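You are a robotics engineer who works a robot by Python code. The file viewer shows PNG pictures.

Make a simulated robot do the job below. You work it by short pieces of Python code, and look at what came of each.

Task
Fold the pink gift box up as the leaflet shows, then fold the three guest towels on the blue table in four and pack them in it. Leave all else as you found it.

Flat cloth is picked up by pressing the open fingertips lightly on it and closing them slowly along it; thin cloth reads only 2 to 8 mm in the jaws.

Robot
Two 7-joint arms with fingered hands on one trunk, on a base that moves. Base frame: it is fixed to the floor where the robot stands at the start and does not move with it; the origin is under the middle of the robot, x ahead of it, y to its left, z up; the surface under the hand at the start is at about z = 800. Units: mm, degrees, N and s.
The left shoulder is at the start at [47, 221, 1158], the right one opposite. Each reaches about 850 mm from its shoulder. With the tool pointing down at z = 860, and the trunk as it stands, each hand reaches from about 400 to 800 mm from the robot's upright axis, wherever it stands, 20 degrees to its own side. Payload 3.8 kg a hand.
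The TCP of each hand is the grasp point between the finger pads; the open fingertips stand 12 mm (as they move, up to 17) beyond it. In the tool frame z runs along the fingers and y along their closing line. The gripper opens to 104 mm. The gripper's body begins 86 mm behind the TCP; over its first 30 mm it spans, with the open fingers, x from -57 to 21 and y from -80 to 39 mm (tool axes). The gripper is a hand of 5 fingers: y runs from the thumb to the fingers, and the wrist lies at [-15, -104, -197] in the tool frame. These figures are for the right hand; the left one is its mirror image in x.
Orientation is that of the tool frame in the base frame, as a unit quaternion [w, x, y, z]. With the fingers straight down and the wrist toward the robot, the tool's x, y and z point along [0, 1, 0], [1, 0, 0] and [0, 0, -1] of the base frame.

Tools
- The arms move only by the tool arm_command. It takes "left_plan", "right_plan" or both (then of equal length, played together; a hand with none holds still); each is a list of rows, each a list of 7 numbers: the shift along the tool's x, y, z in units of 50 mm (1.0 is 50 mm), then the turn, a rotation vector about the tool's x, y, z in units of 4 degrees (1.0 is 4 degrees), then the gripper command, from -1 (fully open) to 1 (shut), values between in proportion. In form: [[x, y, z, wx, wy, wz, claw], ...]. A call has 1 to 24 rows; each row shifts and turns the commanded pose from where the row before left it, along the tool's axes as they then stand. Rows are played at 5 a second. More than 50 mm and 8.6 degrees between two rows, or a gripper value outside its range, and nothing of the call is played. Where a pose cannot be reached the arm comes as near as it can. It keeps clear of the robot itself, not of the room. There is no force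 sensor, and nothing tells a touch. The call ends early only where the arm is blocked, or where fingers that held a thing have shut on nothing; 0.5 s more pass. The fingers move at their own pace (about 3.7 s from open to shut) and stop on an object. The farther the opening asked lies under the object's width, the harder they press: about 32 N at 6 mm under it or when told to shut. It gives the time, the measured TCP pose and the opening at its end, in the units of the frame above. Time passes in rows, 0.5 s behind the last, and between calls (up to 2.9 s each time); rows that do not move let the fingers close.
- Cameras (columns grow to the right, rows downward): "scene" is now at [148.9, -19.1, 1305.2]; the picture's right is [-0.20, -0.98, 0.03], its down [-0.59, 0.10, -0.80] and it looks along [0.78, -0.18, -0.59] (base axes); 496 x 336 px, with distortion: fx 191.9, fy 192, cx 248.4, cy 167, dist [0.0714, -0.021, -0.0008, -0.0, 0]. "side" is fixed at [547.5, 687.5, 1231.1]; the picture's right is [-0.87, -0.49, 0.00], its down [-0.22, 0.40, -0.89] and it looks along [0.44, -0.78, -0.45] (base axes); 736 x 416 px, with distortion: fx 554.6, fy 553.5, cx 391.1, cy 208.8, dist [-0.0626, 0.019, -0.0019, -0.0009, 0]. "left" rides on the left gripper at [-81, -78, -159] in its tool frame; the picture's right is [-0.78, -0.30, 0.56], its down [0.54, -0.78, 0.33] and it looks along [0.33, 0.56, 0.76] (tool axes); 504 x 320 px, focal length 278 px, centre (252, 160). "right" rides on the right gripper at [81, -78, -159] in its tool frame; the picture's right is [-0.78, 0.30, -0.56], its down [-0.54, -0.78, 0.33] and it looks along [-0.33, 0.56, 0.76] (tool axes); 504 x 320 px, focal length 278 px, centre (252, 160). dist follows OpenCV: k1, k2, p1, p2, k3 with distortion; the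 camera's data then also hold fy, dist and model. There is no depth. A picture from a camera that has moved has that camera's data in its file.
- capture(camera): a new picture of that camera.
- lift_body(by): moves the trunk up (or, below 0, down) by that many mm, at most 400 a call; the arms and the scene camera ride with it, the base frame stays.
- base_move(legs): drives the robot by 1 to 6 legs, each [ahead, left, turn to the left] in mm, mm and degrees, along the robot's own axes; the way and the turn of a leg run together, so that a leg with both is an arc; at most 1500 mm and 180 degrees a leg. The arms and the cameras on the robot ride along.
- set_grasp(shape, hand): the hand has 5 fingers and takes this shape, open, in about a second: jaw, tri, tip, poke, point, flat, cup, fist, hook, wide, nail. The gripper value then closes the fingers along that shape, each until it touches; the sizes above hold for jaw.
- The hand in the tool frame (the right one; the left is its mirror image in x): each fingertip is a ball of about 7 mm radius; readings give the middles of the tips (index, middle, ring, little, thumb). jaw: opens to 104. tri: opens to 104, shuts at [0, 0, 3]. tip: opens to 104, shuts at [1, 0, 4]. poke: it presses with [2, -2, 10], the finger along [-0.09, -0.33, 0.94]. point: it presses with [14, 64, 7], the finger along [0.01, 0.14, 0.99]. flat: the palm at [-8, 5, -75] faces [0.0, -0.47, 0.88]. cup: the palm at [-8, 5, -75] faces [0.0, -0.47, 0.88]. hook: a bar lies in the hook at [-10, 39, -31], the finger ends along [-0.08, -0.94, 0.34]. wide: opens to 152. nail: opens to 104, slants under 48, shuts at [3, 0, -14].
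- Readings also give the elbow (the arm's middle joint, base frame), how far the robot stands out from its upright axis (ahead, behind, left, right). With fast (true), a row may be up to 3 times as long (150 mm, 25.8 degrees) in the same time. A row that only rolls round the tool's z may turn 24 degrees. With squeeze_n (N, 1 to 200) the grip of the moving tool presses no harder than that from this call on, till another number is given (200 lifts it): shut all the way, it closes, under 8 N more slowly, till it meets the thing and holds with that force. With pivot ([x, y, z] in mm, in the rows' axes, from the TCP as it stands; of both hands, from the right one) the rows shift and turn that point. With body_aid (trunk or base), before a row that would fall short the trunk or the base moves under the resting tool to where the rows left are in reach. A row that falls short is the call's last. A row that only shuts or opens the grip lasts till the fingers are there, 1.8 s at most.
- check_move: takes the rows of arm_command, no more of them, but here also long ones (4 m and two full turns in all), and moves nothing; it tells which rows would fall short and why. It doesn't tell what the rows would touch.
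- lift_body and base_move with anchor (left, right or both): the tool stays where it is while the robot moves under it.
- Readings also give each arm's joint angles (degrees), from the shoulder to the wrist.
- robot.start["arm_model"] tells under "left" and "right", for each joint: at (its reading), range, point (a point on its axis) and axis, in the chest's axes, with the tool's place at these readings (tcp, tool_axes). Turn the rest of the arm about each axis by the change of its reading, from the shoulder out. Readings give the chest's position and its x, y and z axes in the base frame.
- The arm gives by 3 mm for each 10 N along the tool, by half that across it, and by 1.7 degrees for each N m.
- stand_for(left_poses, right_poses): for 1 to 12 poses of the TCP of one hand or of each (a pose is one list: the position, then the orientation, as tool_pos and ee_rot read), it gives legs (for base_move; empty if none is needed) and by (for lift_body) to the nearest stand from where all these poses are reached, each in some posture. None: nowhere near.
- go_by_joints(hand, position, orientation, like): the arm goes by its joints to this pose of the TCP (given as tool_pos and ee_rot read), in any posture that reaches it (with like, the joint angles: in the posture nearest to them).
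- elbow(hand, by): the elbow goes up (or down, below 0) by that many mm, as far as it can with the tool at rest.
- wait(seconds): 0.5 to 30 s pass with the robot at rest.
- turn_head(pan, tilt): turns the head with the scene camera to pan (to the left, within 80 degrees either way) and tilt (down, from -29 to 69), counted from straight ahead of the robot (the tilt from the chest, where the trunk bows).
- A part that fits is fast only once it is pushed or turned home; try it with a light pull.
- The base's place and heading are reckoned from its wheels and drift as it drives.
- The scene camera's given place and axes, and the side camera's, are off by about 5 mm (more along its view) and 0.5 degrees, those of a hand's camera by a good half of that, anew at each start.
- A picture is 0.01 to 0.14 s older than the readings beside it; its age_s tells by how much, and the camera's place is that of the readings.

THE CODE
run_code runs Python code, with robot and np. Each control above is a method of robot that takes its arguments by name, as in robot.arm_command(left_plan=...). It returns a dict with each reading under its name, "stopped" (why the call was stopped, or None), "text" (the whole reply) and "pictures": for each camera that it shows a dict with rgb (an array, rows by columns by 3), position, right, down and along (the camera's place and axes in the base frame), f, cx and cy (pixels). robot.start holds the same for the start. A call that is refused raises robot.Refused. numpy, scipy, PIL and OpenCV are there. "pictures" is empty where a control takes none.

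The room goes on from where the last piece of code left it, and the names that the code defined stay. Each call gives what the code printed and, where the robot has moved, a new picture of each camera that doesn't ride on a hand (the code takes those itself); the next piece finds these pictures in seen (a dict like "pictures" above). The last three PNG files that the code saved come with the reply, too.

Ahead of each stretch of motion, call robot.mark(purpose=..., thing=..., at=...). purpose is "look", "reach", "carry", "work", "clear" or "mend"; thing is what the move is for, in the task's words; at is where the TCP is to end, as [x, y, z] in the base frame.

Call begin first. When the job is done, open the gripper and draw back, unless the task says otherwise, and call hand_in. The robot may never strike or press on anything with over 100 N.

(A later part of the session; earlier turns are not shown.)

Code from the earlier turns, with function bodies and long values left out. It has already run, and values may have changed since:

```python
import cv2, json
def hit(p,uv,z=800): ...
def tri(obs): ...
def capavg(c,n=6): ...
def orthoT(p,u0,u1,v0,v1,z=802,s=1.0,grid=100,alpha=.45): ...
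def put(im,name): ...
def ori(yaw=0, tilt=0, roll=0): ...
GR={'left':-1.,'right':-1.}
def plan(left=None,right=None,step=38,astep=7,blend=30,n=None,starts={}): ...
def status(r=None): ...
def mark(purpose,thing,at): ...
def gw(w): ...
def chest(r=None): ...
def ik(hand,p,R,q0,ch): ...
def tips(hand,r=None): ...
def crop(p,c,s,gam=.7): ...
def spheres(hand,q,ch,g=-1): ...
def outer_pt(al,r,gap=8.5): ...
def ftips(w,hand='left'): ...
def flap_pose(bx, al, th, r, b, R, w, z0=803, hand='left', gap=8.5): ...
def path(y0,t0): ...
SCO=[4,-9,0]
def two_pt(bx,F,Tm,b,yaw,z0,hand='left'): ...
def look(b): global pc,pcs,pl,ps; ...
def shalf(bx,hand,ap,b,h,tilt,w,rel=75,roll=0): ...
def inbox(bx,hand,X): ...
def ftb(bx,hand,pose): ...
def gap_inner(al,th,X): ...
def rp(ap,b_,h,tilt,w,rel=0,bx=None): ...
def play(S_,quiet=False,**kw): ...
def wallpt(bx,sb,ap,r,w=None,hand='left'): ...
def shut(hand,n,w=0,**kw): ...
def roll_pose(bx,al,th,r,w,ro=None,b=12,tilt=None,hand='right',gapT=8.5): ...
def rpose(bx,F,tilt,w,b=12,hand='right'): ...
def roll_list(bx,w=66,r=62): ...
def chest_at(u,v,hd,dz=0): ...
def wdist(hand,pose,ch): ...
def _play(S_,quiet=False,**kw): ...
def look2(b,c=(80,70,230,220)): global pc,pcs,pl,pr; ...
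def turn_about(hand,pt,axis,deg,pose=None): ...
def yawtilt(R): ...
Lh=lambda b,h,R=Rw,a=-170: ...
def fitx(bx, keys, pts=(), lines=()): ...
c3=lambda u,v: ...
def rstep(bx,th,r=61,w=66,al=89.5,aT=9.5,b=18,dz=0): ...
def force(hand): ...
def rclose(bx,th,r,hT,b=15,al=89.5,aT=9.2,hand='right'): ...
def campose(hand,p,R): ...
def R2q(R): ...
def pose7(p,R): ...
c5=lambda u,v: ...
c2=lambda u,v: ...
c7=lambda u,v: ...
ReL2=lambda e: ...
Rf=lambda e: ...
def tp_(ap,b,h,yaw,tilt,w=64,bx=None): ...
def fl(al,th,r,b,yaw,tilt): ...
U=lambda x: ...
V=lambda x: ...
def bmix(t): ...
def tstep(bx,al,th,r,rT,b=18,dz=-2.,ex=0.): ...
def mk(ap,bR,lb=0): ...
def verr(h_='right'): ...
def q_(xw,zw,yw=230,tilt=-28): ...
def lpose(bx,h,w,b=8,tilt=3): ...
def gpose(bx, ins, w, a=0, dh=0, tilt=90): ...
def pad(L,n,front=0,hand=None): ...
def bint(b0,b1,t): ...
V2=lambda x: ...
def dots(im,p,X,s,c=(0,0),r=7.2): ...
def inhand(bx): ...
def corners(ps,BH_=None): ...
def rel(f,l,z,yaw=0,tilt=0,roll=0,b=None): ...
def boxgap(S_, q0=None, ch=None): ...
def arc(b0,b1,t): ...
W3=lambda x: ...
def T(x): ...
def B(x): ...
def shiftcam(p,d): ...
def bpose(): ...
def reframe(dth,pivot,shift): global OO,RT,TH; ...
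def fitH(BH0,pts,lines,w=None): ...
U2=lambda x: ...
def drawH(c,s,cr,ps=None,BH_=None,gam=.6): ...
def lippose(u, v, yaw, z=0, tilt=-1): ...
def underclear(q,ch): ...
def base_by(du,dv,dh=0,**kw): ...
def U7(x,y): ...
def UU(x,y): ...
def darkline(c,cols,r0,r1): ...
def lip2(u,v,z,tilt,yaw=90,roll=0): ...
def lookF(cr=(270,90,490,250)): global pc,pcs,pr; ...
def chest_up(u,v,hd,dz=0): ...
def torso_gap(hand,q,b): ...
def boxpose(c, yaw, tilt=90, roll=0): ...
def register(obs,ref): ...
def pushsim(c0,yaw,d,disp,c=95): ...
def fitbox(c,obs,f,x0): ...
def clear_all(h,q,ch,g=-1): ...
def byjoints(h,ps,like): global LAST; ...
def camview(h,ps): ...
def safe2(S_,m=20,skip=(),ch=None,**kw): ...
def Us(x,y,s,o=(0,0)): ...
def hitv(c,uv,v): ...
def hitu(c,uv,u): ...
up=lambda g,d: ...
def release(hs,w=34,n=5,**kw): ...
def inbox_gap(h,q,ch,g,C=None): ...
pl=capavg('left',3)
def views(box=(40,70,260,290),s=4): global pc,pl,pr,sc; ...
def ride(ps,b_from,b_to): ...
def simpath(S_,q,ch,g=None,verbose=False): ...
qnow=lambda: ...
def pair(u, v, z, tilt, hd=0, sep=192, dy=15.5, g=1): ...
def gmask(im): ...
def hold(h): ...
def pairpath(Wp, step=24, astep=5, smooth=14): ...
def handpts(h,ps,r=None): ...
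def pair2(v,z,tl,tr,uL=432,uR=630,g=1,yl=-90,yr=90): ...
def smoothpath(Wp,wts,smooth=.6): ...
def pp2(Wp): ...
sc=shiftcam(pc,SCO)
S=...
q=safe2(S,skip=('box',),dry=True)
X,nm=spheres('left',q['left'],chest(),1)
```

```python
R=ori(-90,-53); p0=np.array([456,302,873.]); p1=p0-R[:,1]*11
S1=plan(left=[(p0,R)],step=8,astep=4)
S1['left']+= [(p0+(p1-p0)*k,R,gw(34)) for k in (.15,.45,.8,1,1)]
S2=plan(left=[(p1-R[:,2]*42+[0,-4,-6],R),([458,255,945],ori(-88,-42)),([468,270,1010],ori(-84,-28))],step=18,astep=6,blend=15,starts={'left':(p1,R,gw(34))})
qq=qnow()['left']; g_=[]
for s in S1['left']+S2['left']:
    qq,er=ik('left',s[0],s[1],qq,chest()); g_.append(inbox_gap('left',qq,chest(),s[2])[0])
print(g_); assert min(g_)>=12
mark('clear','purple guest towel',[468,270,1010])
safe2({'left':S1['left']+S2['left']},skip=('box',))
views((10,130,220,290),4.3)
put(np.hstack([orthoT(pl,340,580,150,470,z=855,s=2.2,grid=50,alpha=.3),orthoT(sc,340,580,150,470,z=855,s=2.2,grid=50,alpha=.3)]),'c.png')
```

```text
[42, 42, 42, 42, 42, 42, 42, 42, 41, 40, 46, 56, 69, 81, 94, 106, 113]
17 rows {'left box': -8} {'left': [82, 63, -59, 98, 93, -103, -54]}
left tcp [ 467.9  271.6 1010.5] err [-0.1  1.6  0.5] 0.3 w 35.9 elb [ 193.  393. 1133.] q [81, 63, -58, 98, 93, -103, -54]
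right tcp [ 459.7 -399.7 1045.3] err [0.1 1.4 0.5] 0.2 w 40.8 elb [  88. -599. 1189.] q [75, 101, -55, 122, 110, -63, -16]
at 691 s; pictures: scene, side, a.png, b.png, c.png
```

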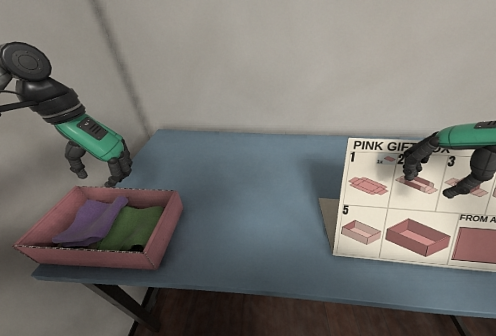

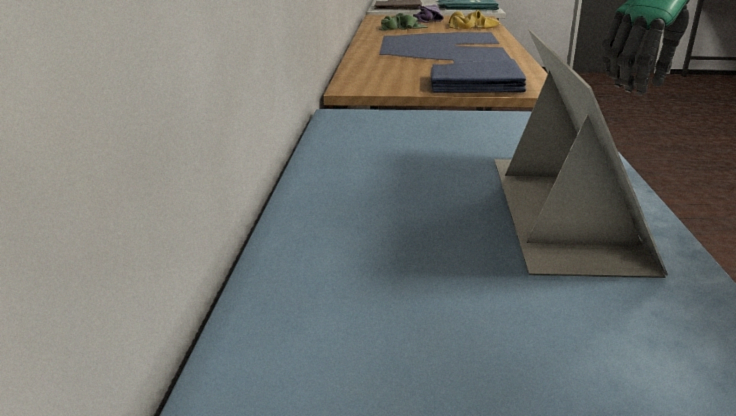

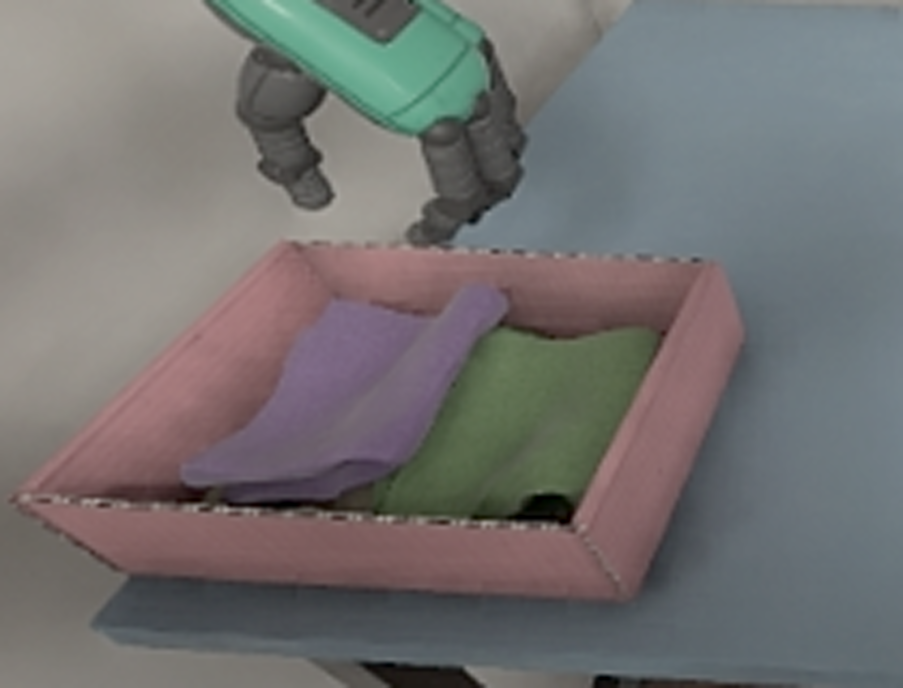

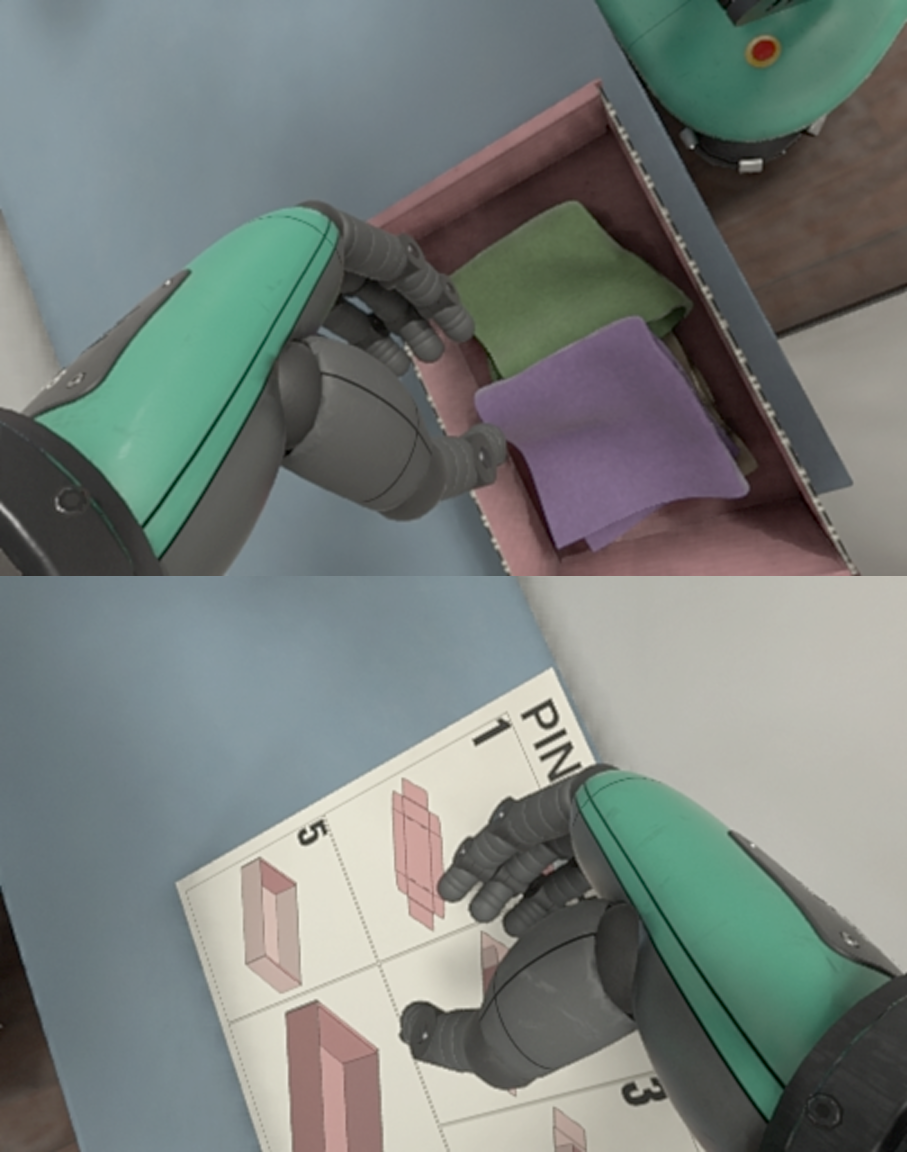

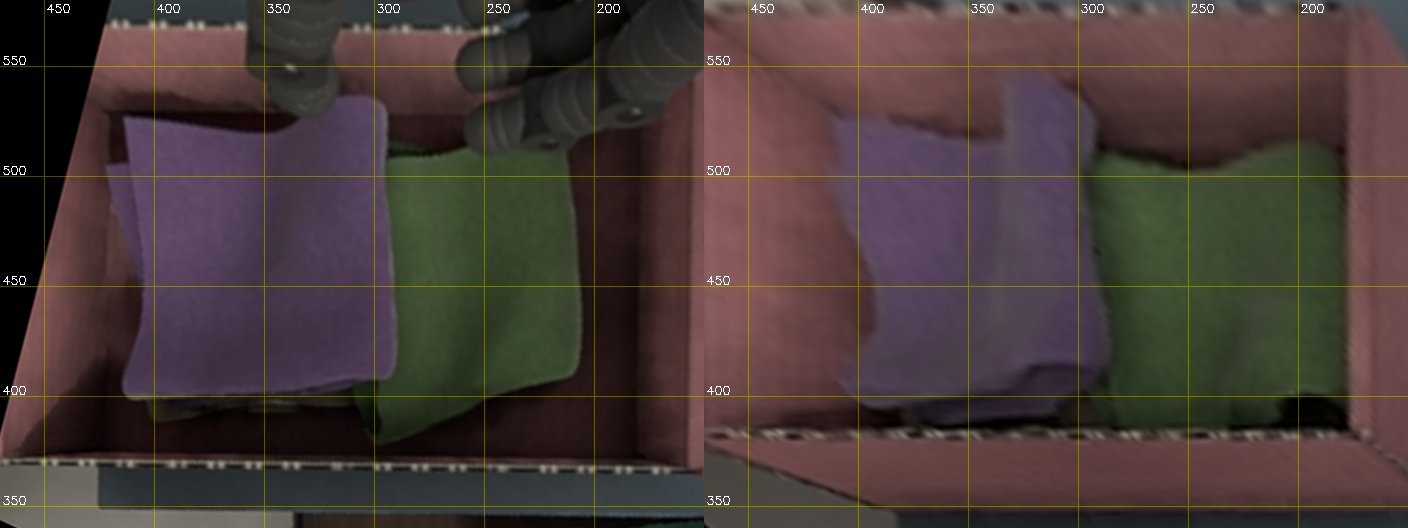

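```python
p8=capavg('scene',14); s8=shiftcam(p8,SCO); l8=capavg('left',8)
put(crop(p8,(5,175,195,280),7.5,gam=.6),'a.png'); put(crop(l8,(190,30,504,320),3.6,gam=.6),'b.png')
# height of the purple towel's far edge: match its silhouette in the two views
def pmask(im):
    f=cv2.GaussianBlur(im,(3,3),0).astype(float); return (f[...,2]-f[...,1]>14)&(f[...,2]>f[...,0]+2)
for z in (845,855,865,875,885,895):
    o=[orthoT(p_,380,600,270,440,z=z,s=2,grid=0) for p_ in (l8,s8)]; out=[]
    for v_ in (300,310,360,400):
        c=int((440-v_)*2); out.append((v_,[round(600-np.nonzero(pmask(i)[:,c])[0].min()/2) if pmask(i)[:,c].any() else None for i in o]))
    print(z,out)
for nm,a,b in (('rim near right',(575,527),(600,82)),('purple spine near end',(410,455),(640,318)),('purple spine far end',(497,290),(478,396)),('purple far corner',(335,298),(556,546))):
    X,e_=tri([(sc,Us(*a,4.3,(10,130))),(pl,Us(*b,1.8))]); print(nm,T(X).round(),e_)
```

```text
845 [(300, [536, 440]), (310, [540, 540]), (360, [522, 519]), (400, [530, 528])]
855 [(300, [534, 530]), (310, [536, 538]), (360, [519, 514]), (400, [526, 522])]
865 [(300, [530, 529]), (310, [532, 532]), (360, [516, 510]), (400, [522, None])]
875 [(300, [526, 524]), (310, [526, 457]), (360, [512, 503]), (400, [518, None])]
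885 [(300, [522, 438]), (310, [522, 484]), (360, [508, 498]), (400, [494, None])]
895 [(300, [518, 475]), (310, [517, 482]), (360, [505, 492]), (400, [488, None])]
rim near right [368. 159. 882.] [2.7, 2.7]
purple spine near end [414. 291. 854.] [6.2, 6.2]
purple spine far end [527. 296. 869.] [2.1, 2.1]
purple far corner [529. 413. 853.] [0.6, 0.6]
at 691 s; pictures: a.png, b.png
```

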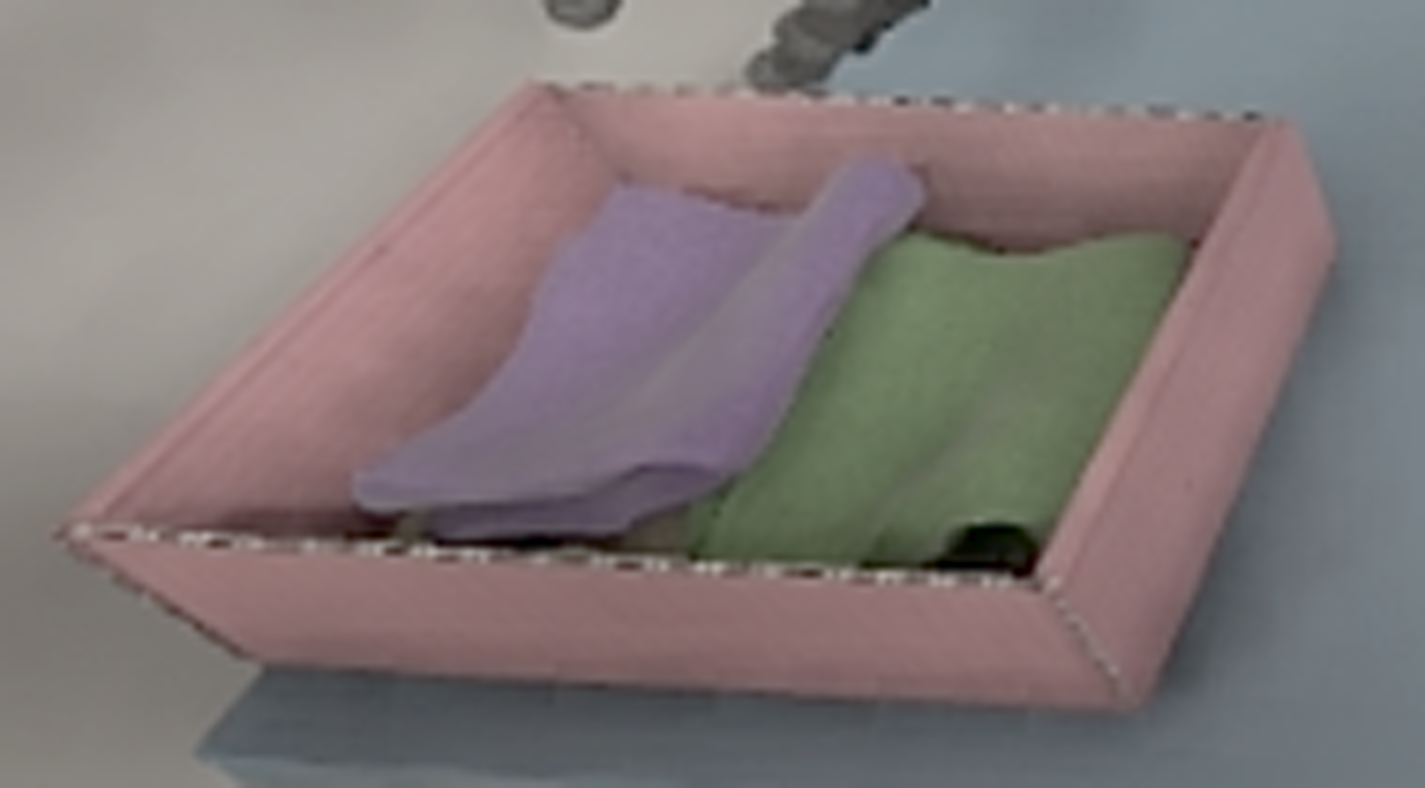

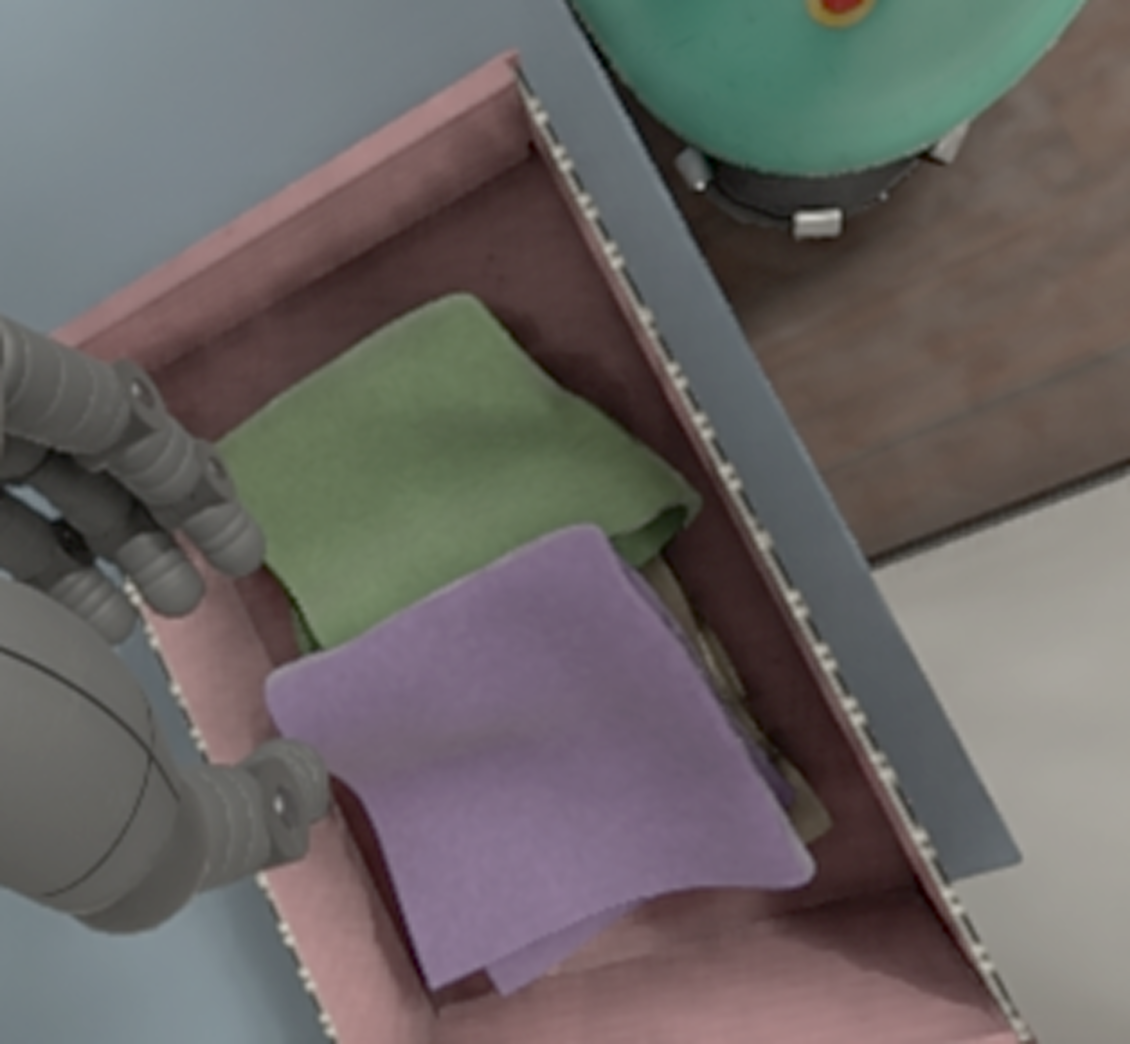

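```python
mark('clear','pink gift box',[400,60,1060])
S=plan(left=[([440,190,1045],ori(-70,-14),gw(70)),([400,60,1060],ori(-45,0),-1)],right=[([420,-385,1055],ori(38,0),gw(60)),([385,-360,1060],ori(35,0),-1)],step=22,astep=5,blend=40)
safe2(S)
r_=robot.wait(seconds=2)
p8=capavg('scene',10); s8=shiftcam(p8,SCO)
put(crop(p8,(0,0,496,336),2.8),'a.png'); put(crop(p8,(5,175,195,280),7.5,gam=.6),'b.png')
print(r_['left_width'],r_['right_width'])
# the leaflet stand against the table's right front corner: at the start and now
st0=robot.start['pictures']['scene']
f0=[hit(st0,Us(x,y,3.5,(200,60)),802)[:2] for x,y in ((103,583),(389,404),(593,346))]
d=f0[1]-f0[0]; print('start: right foot to table corner',np.linalg.norm(f0[1]-f0[2]).round(),'feet apart',np.linalg.norm(d).round(),' measured at the purple towel:',np.hypot(422-340,1047-705).round())
print('left foot now',T(hit(s8,(334.5,256.5),802)).round())
```

```text
12 rows {'left wall': 47} {'left': [78, 66, -50, 134, 89, -76, 17], 'right': [79, 114, -53, 140, 111, -60, -2]}
left tcp [ 399.5   61.3 1060.2] err [-0.5  1.3  0.2] 0.1 w 98.3 elb [ 171.  403. 1137.] q [79, 67, -51, 134, 90, -75, 17]
right tcp [ 385.  -358.5 1060.5] err [-0.   1.5  0.5] 0.4 w 101.1 elb [  23. -588. 1211.] q [78, 114, -52, 140, 111, -59, -2]
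98.4 101.1
start: right foot to table corner 335.0 feet apart 415.0  measured at the purple towel: 352.0
left foot now [ 432. -289.  802.]
at 696 s; pictures: scene, side, a.png, b.png
```

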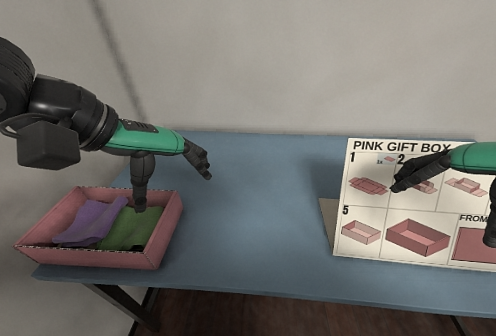

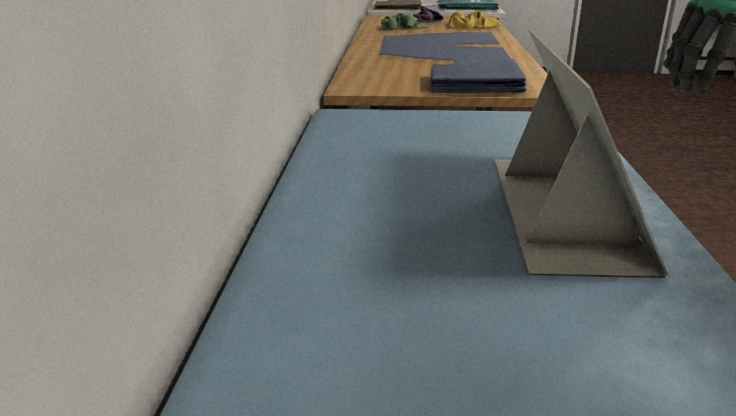

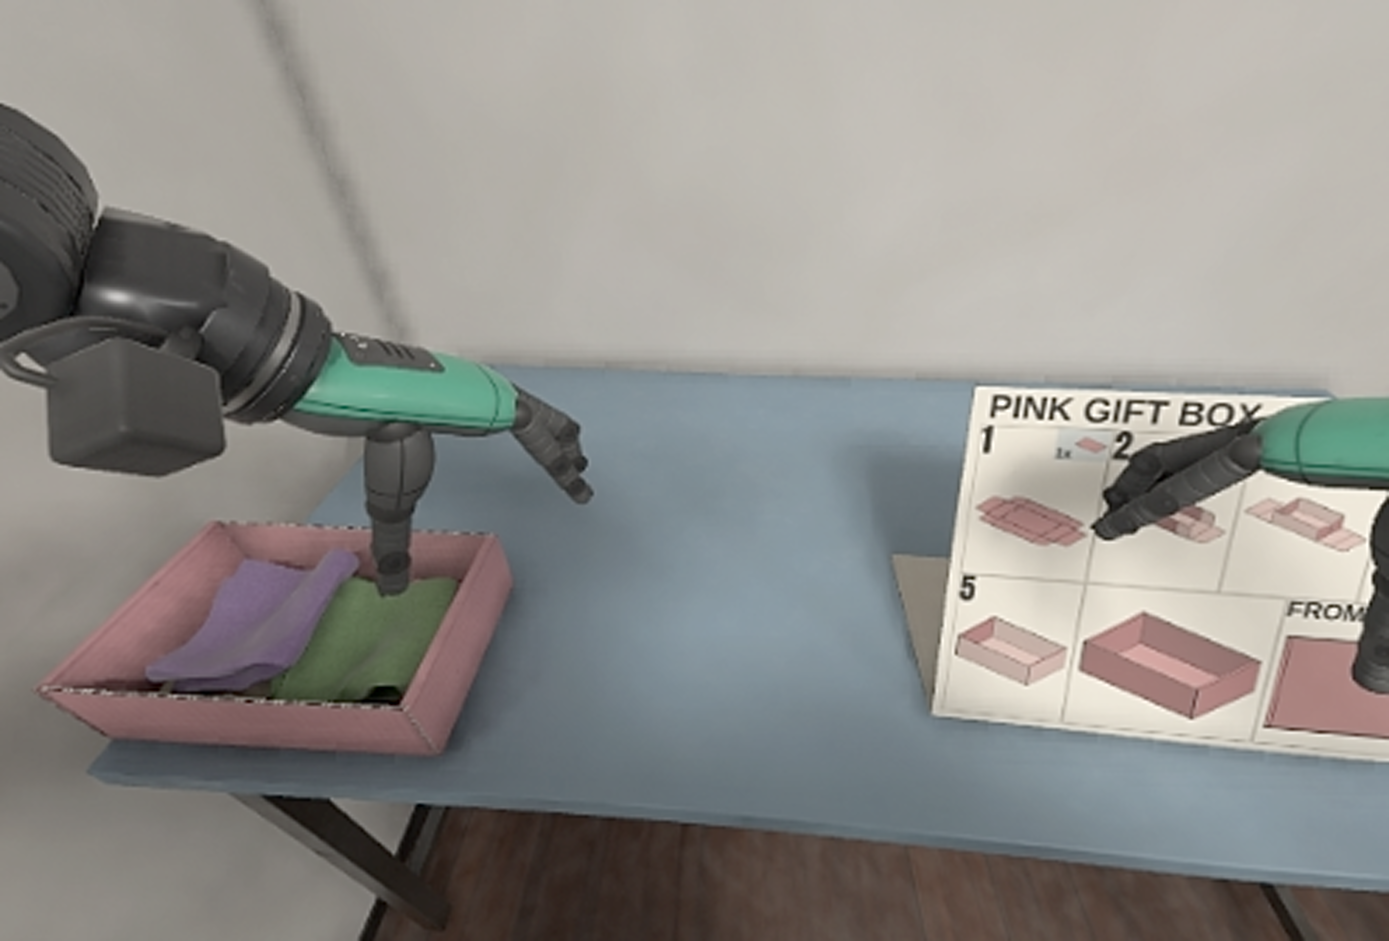

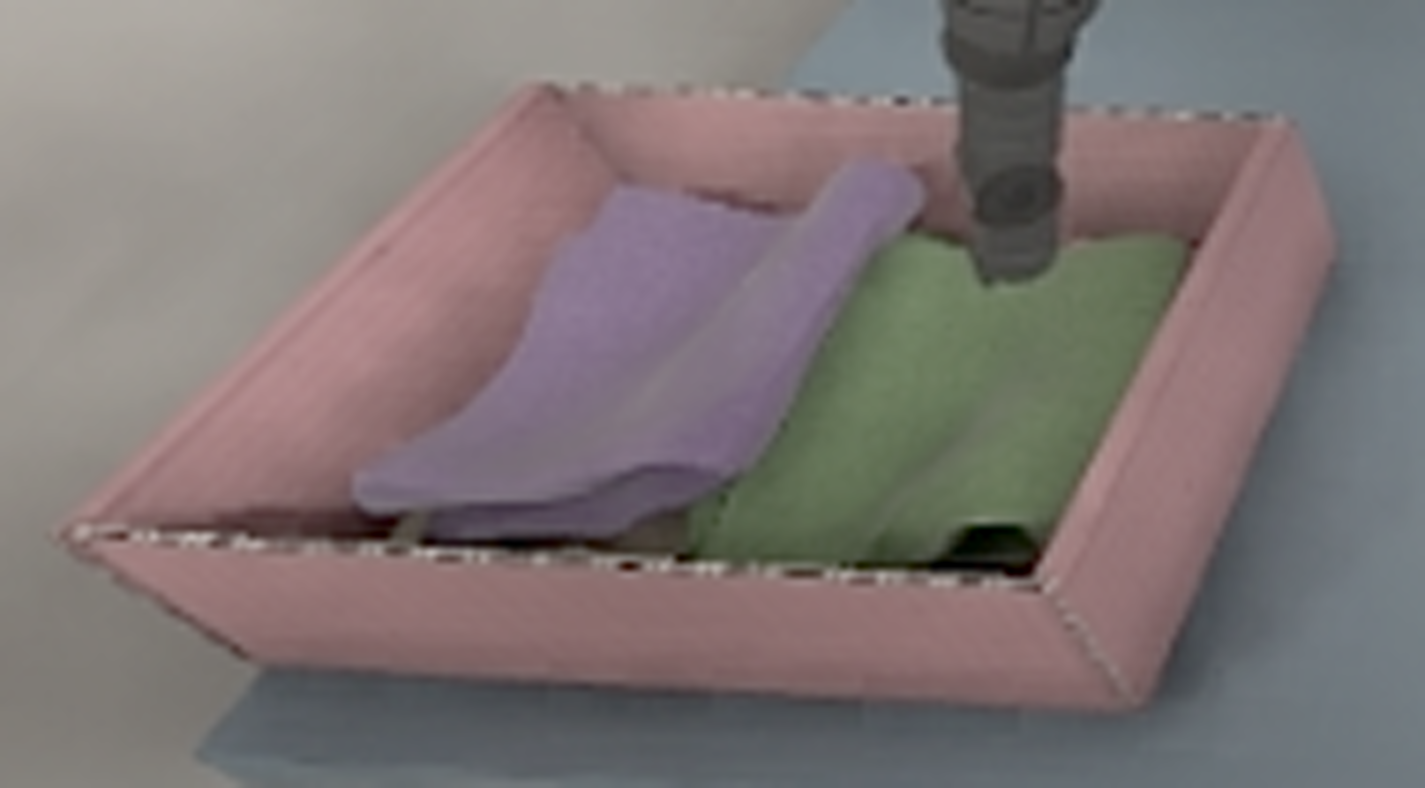

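Request:
hand_in()

```text
Handed in.
```

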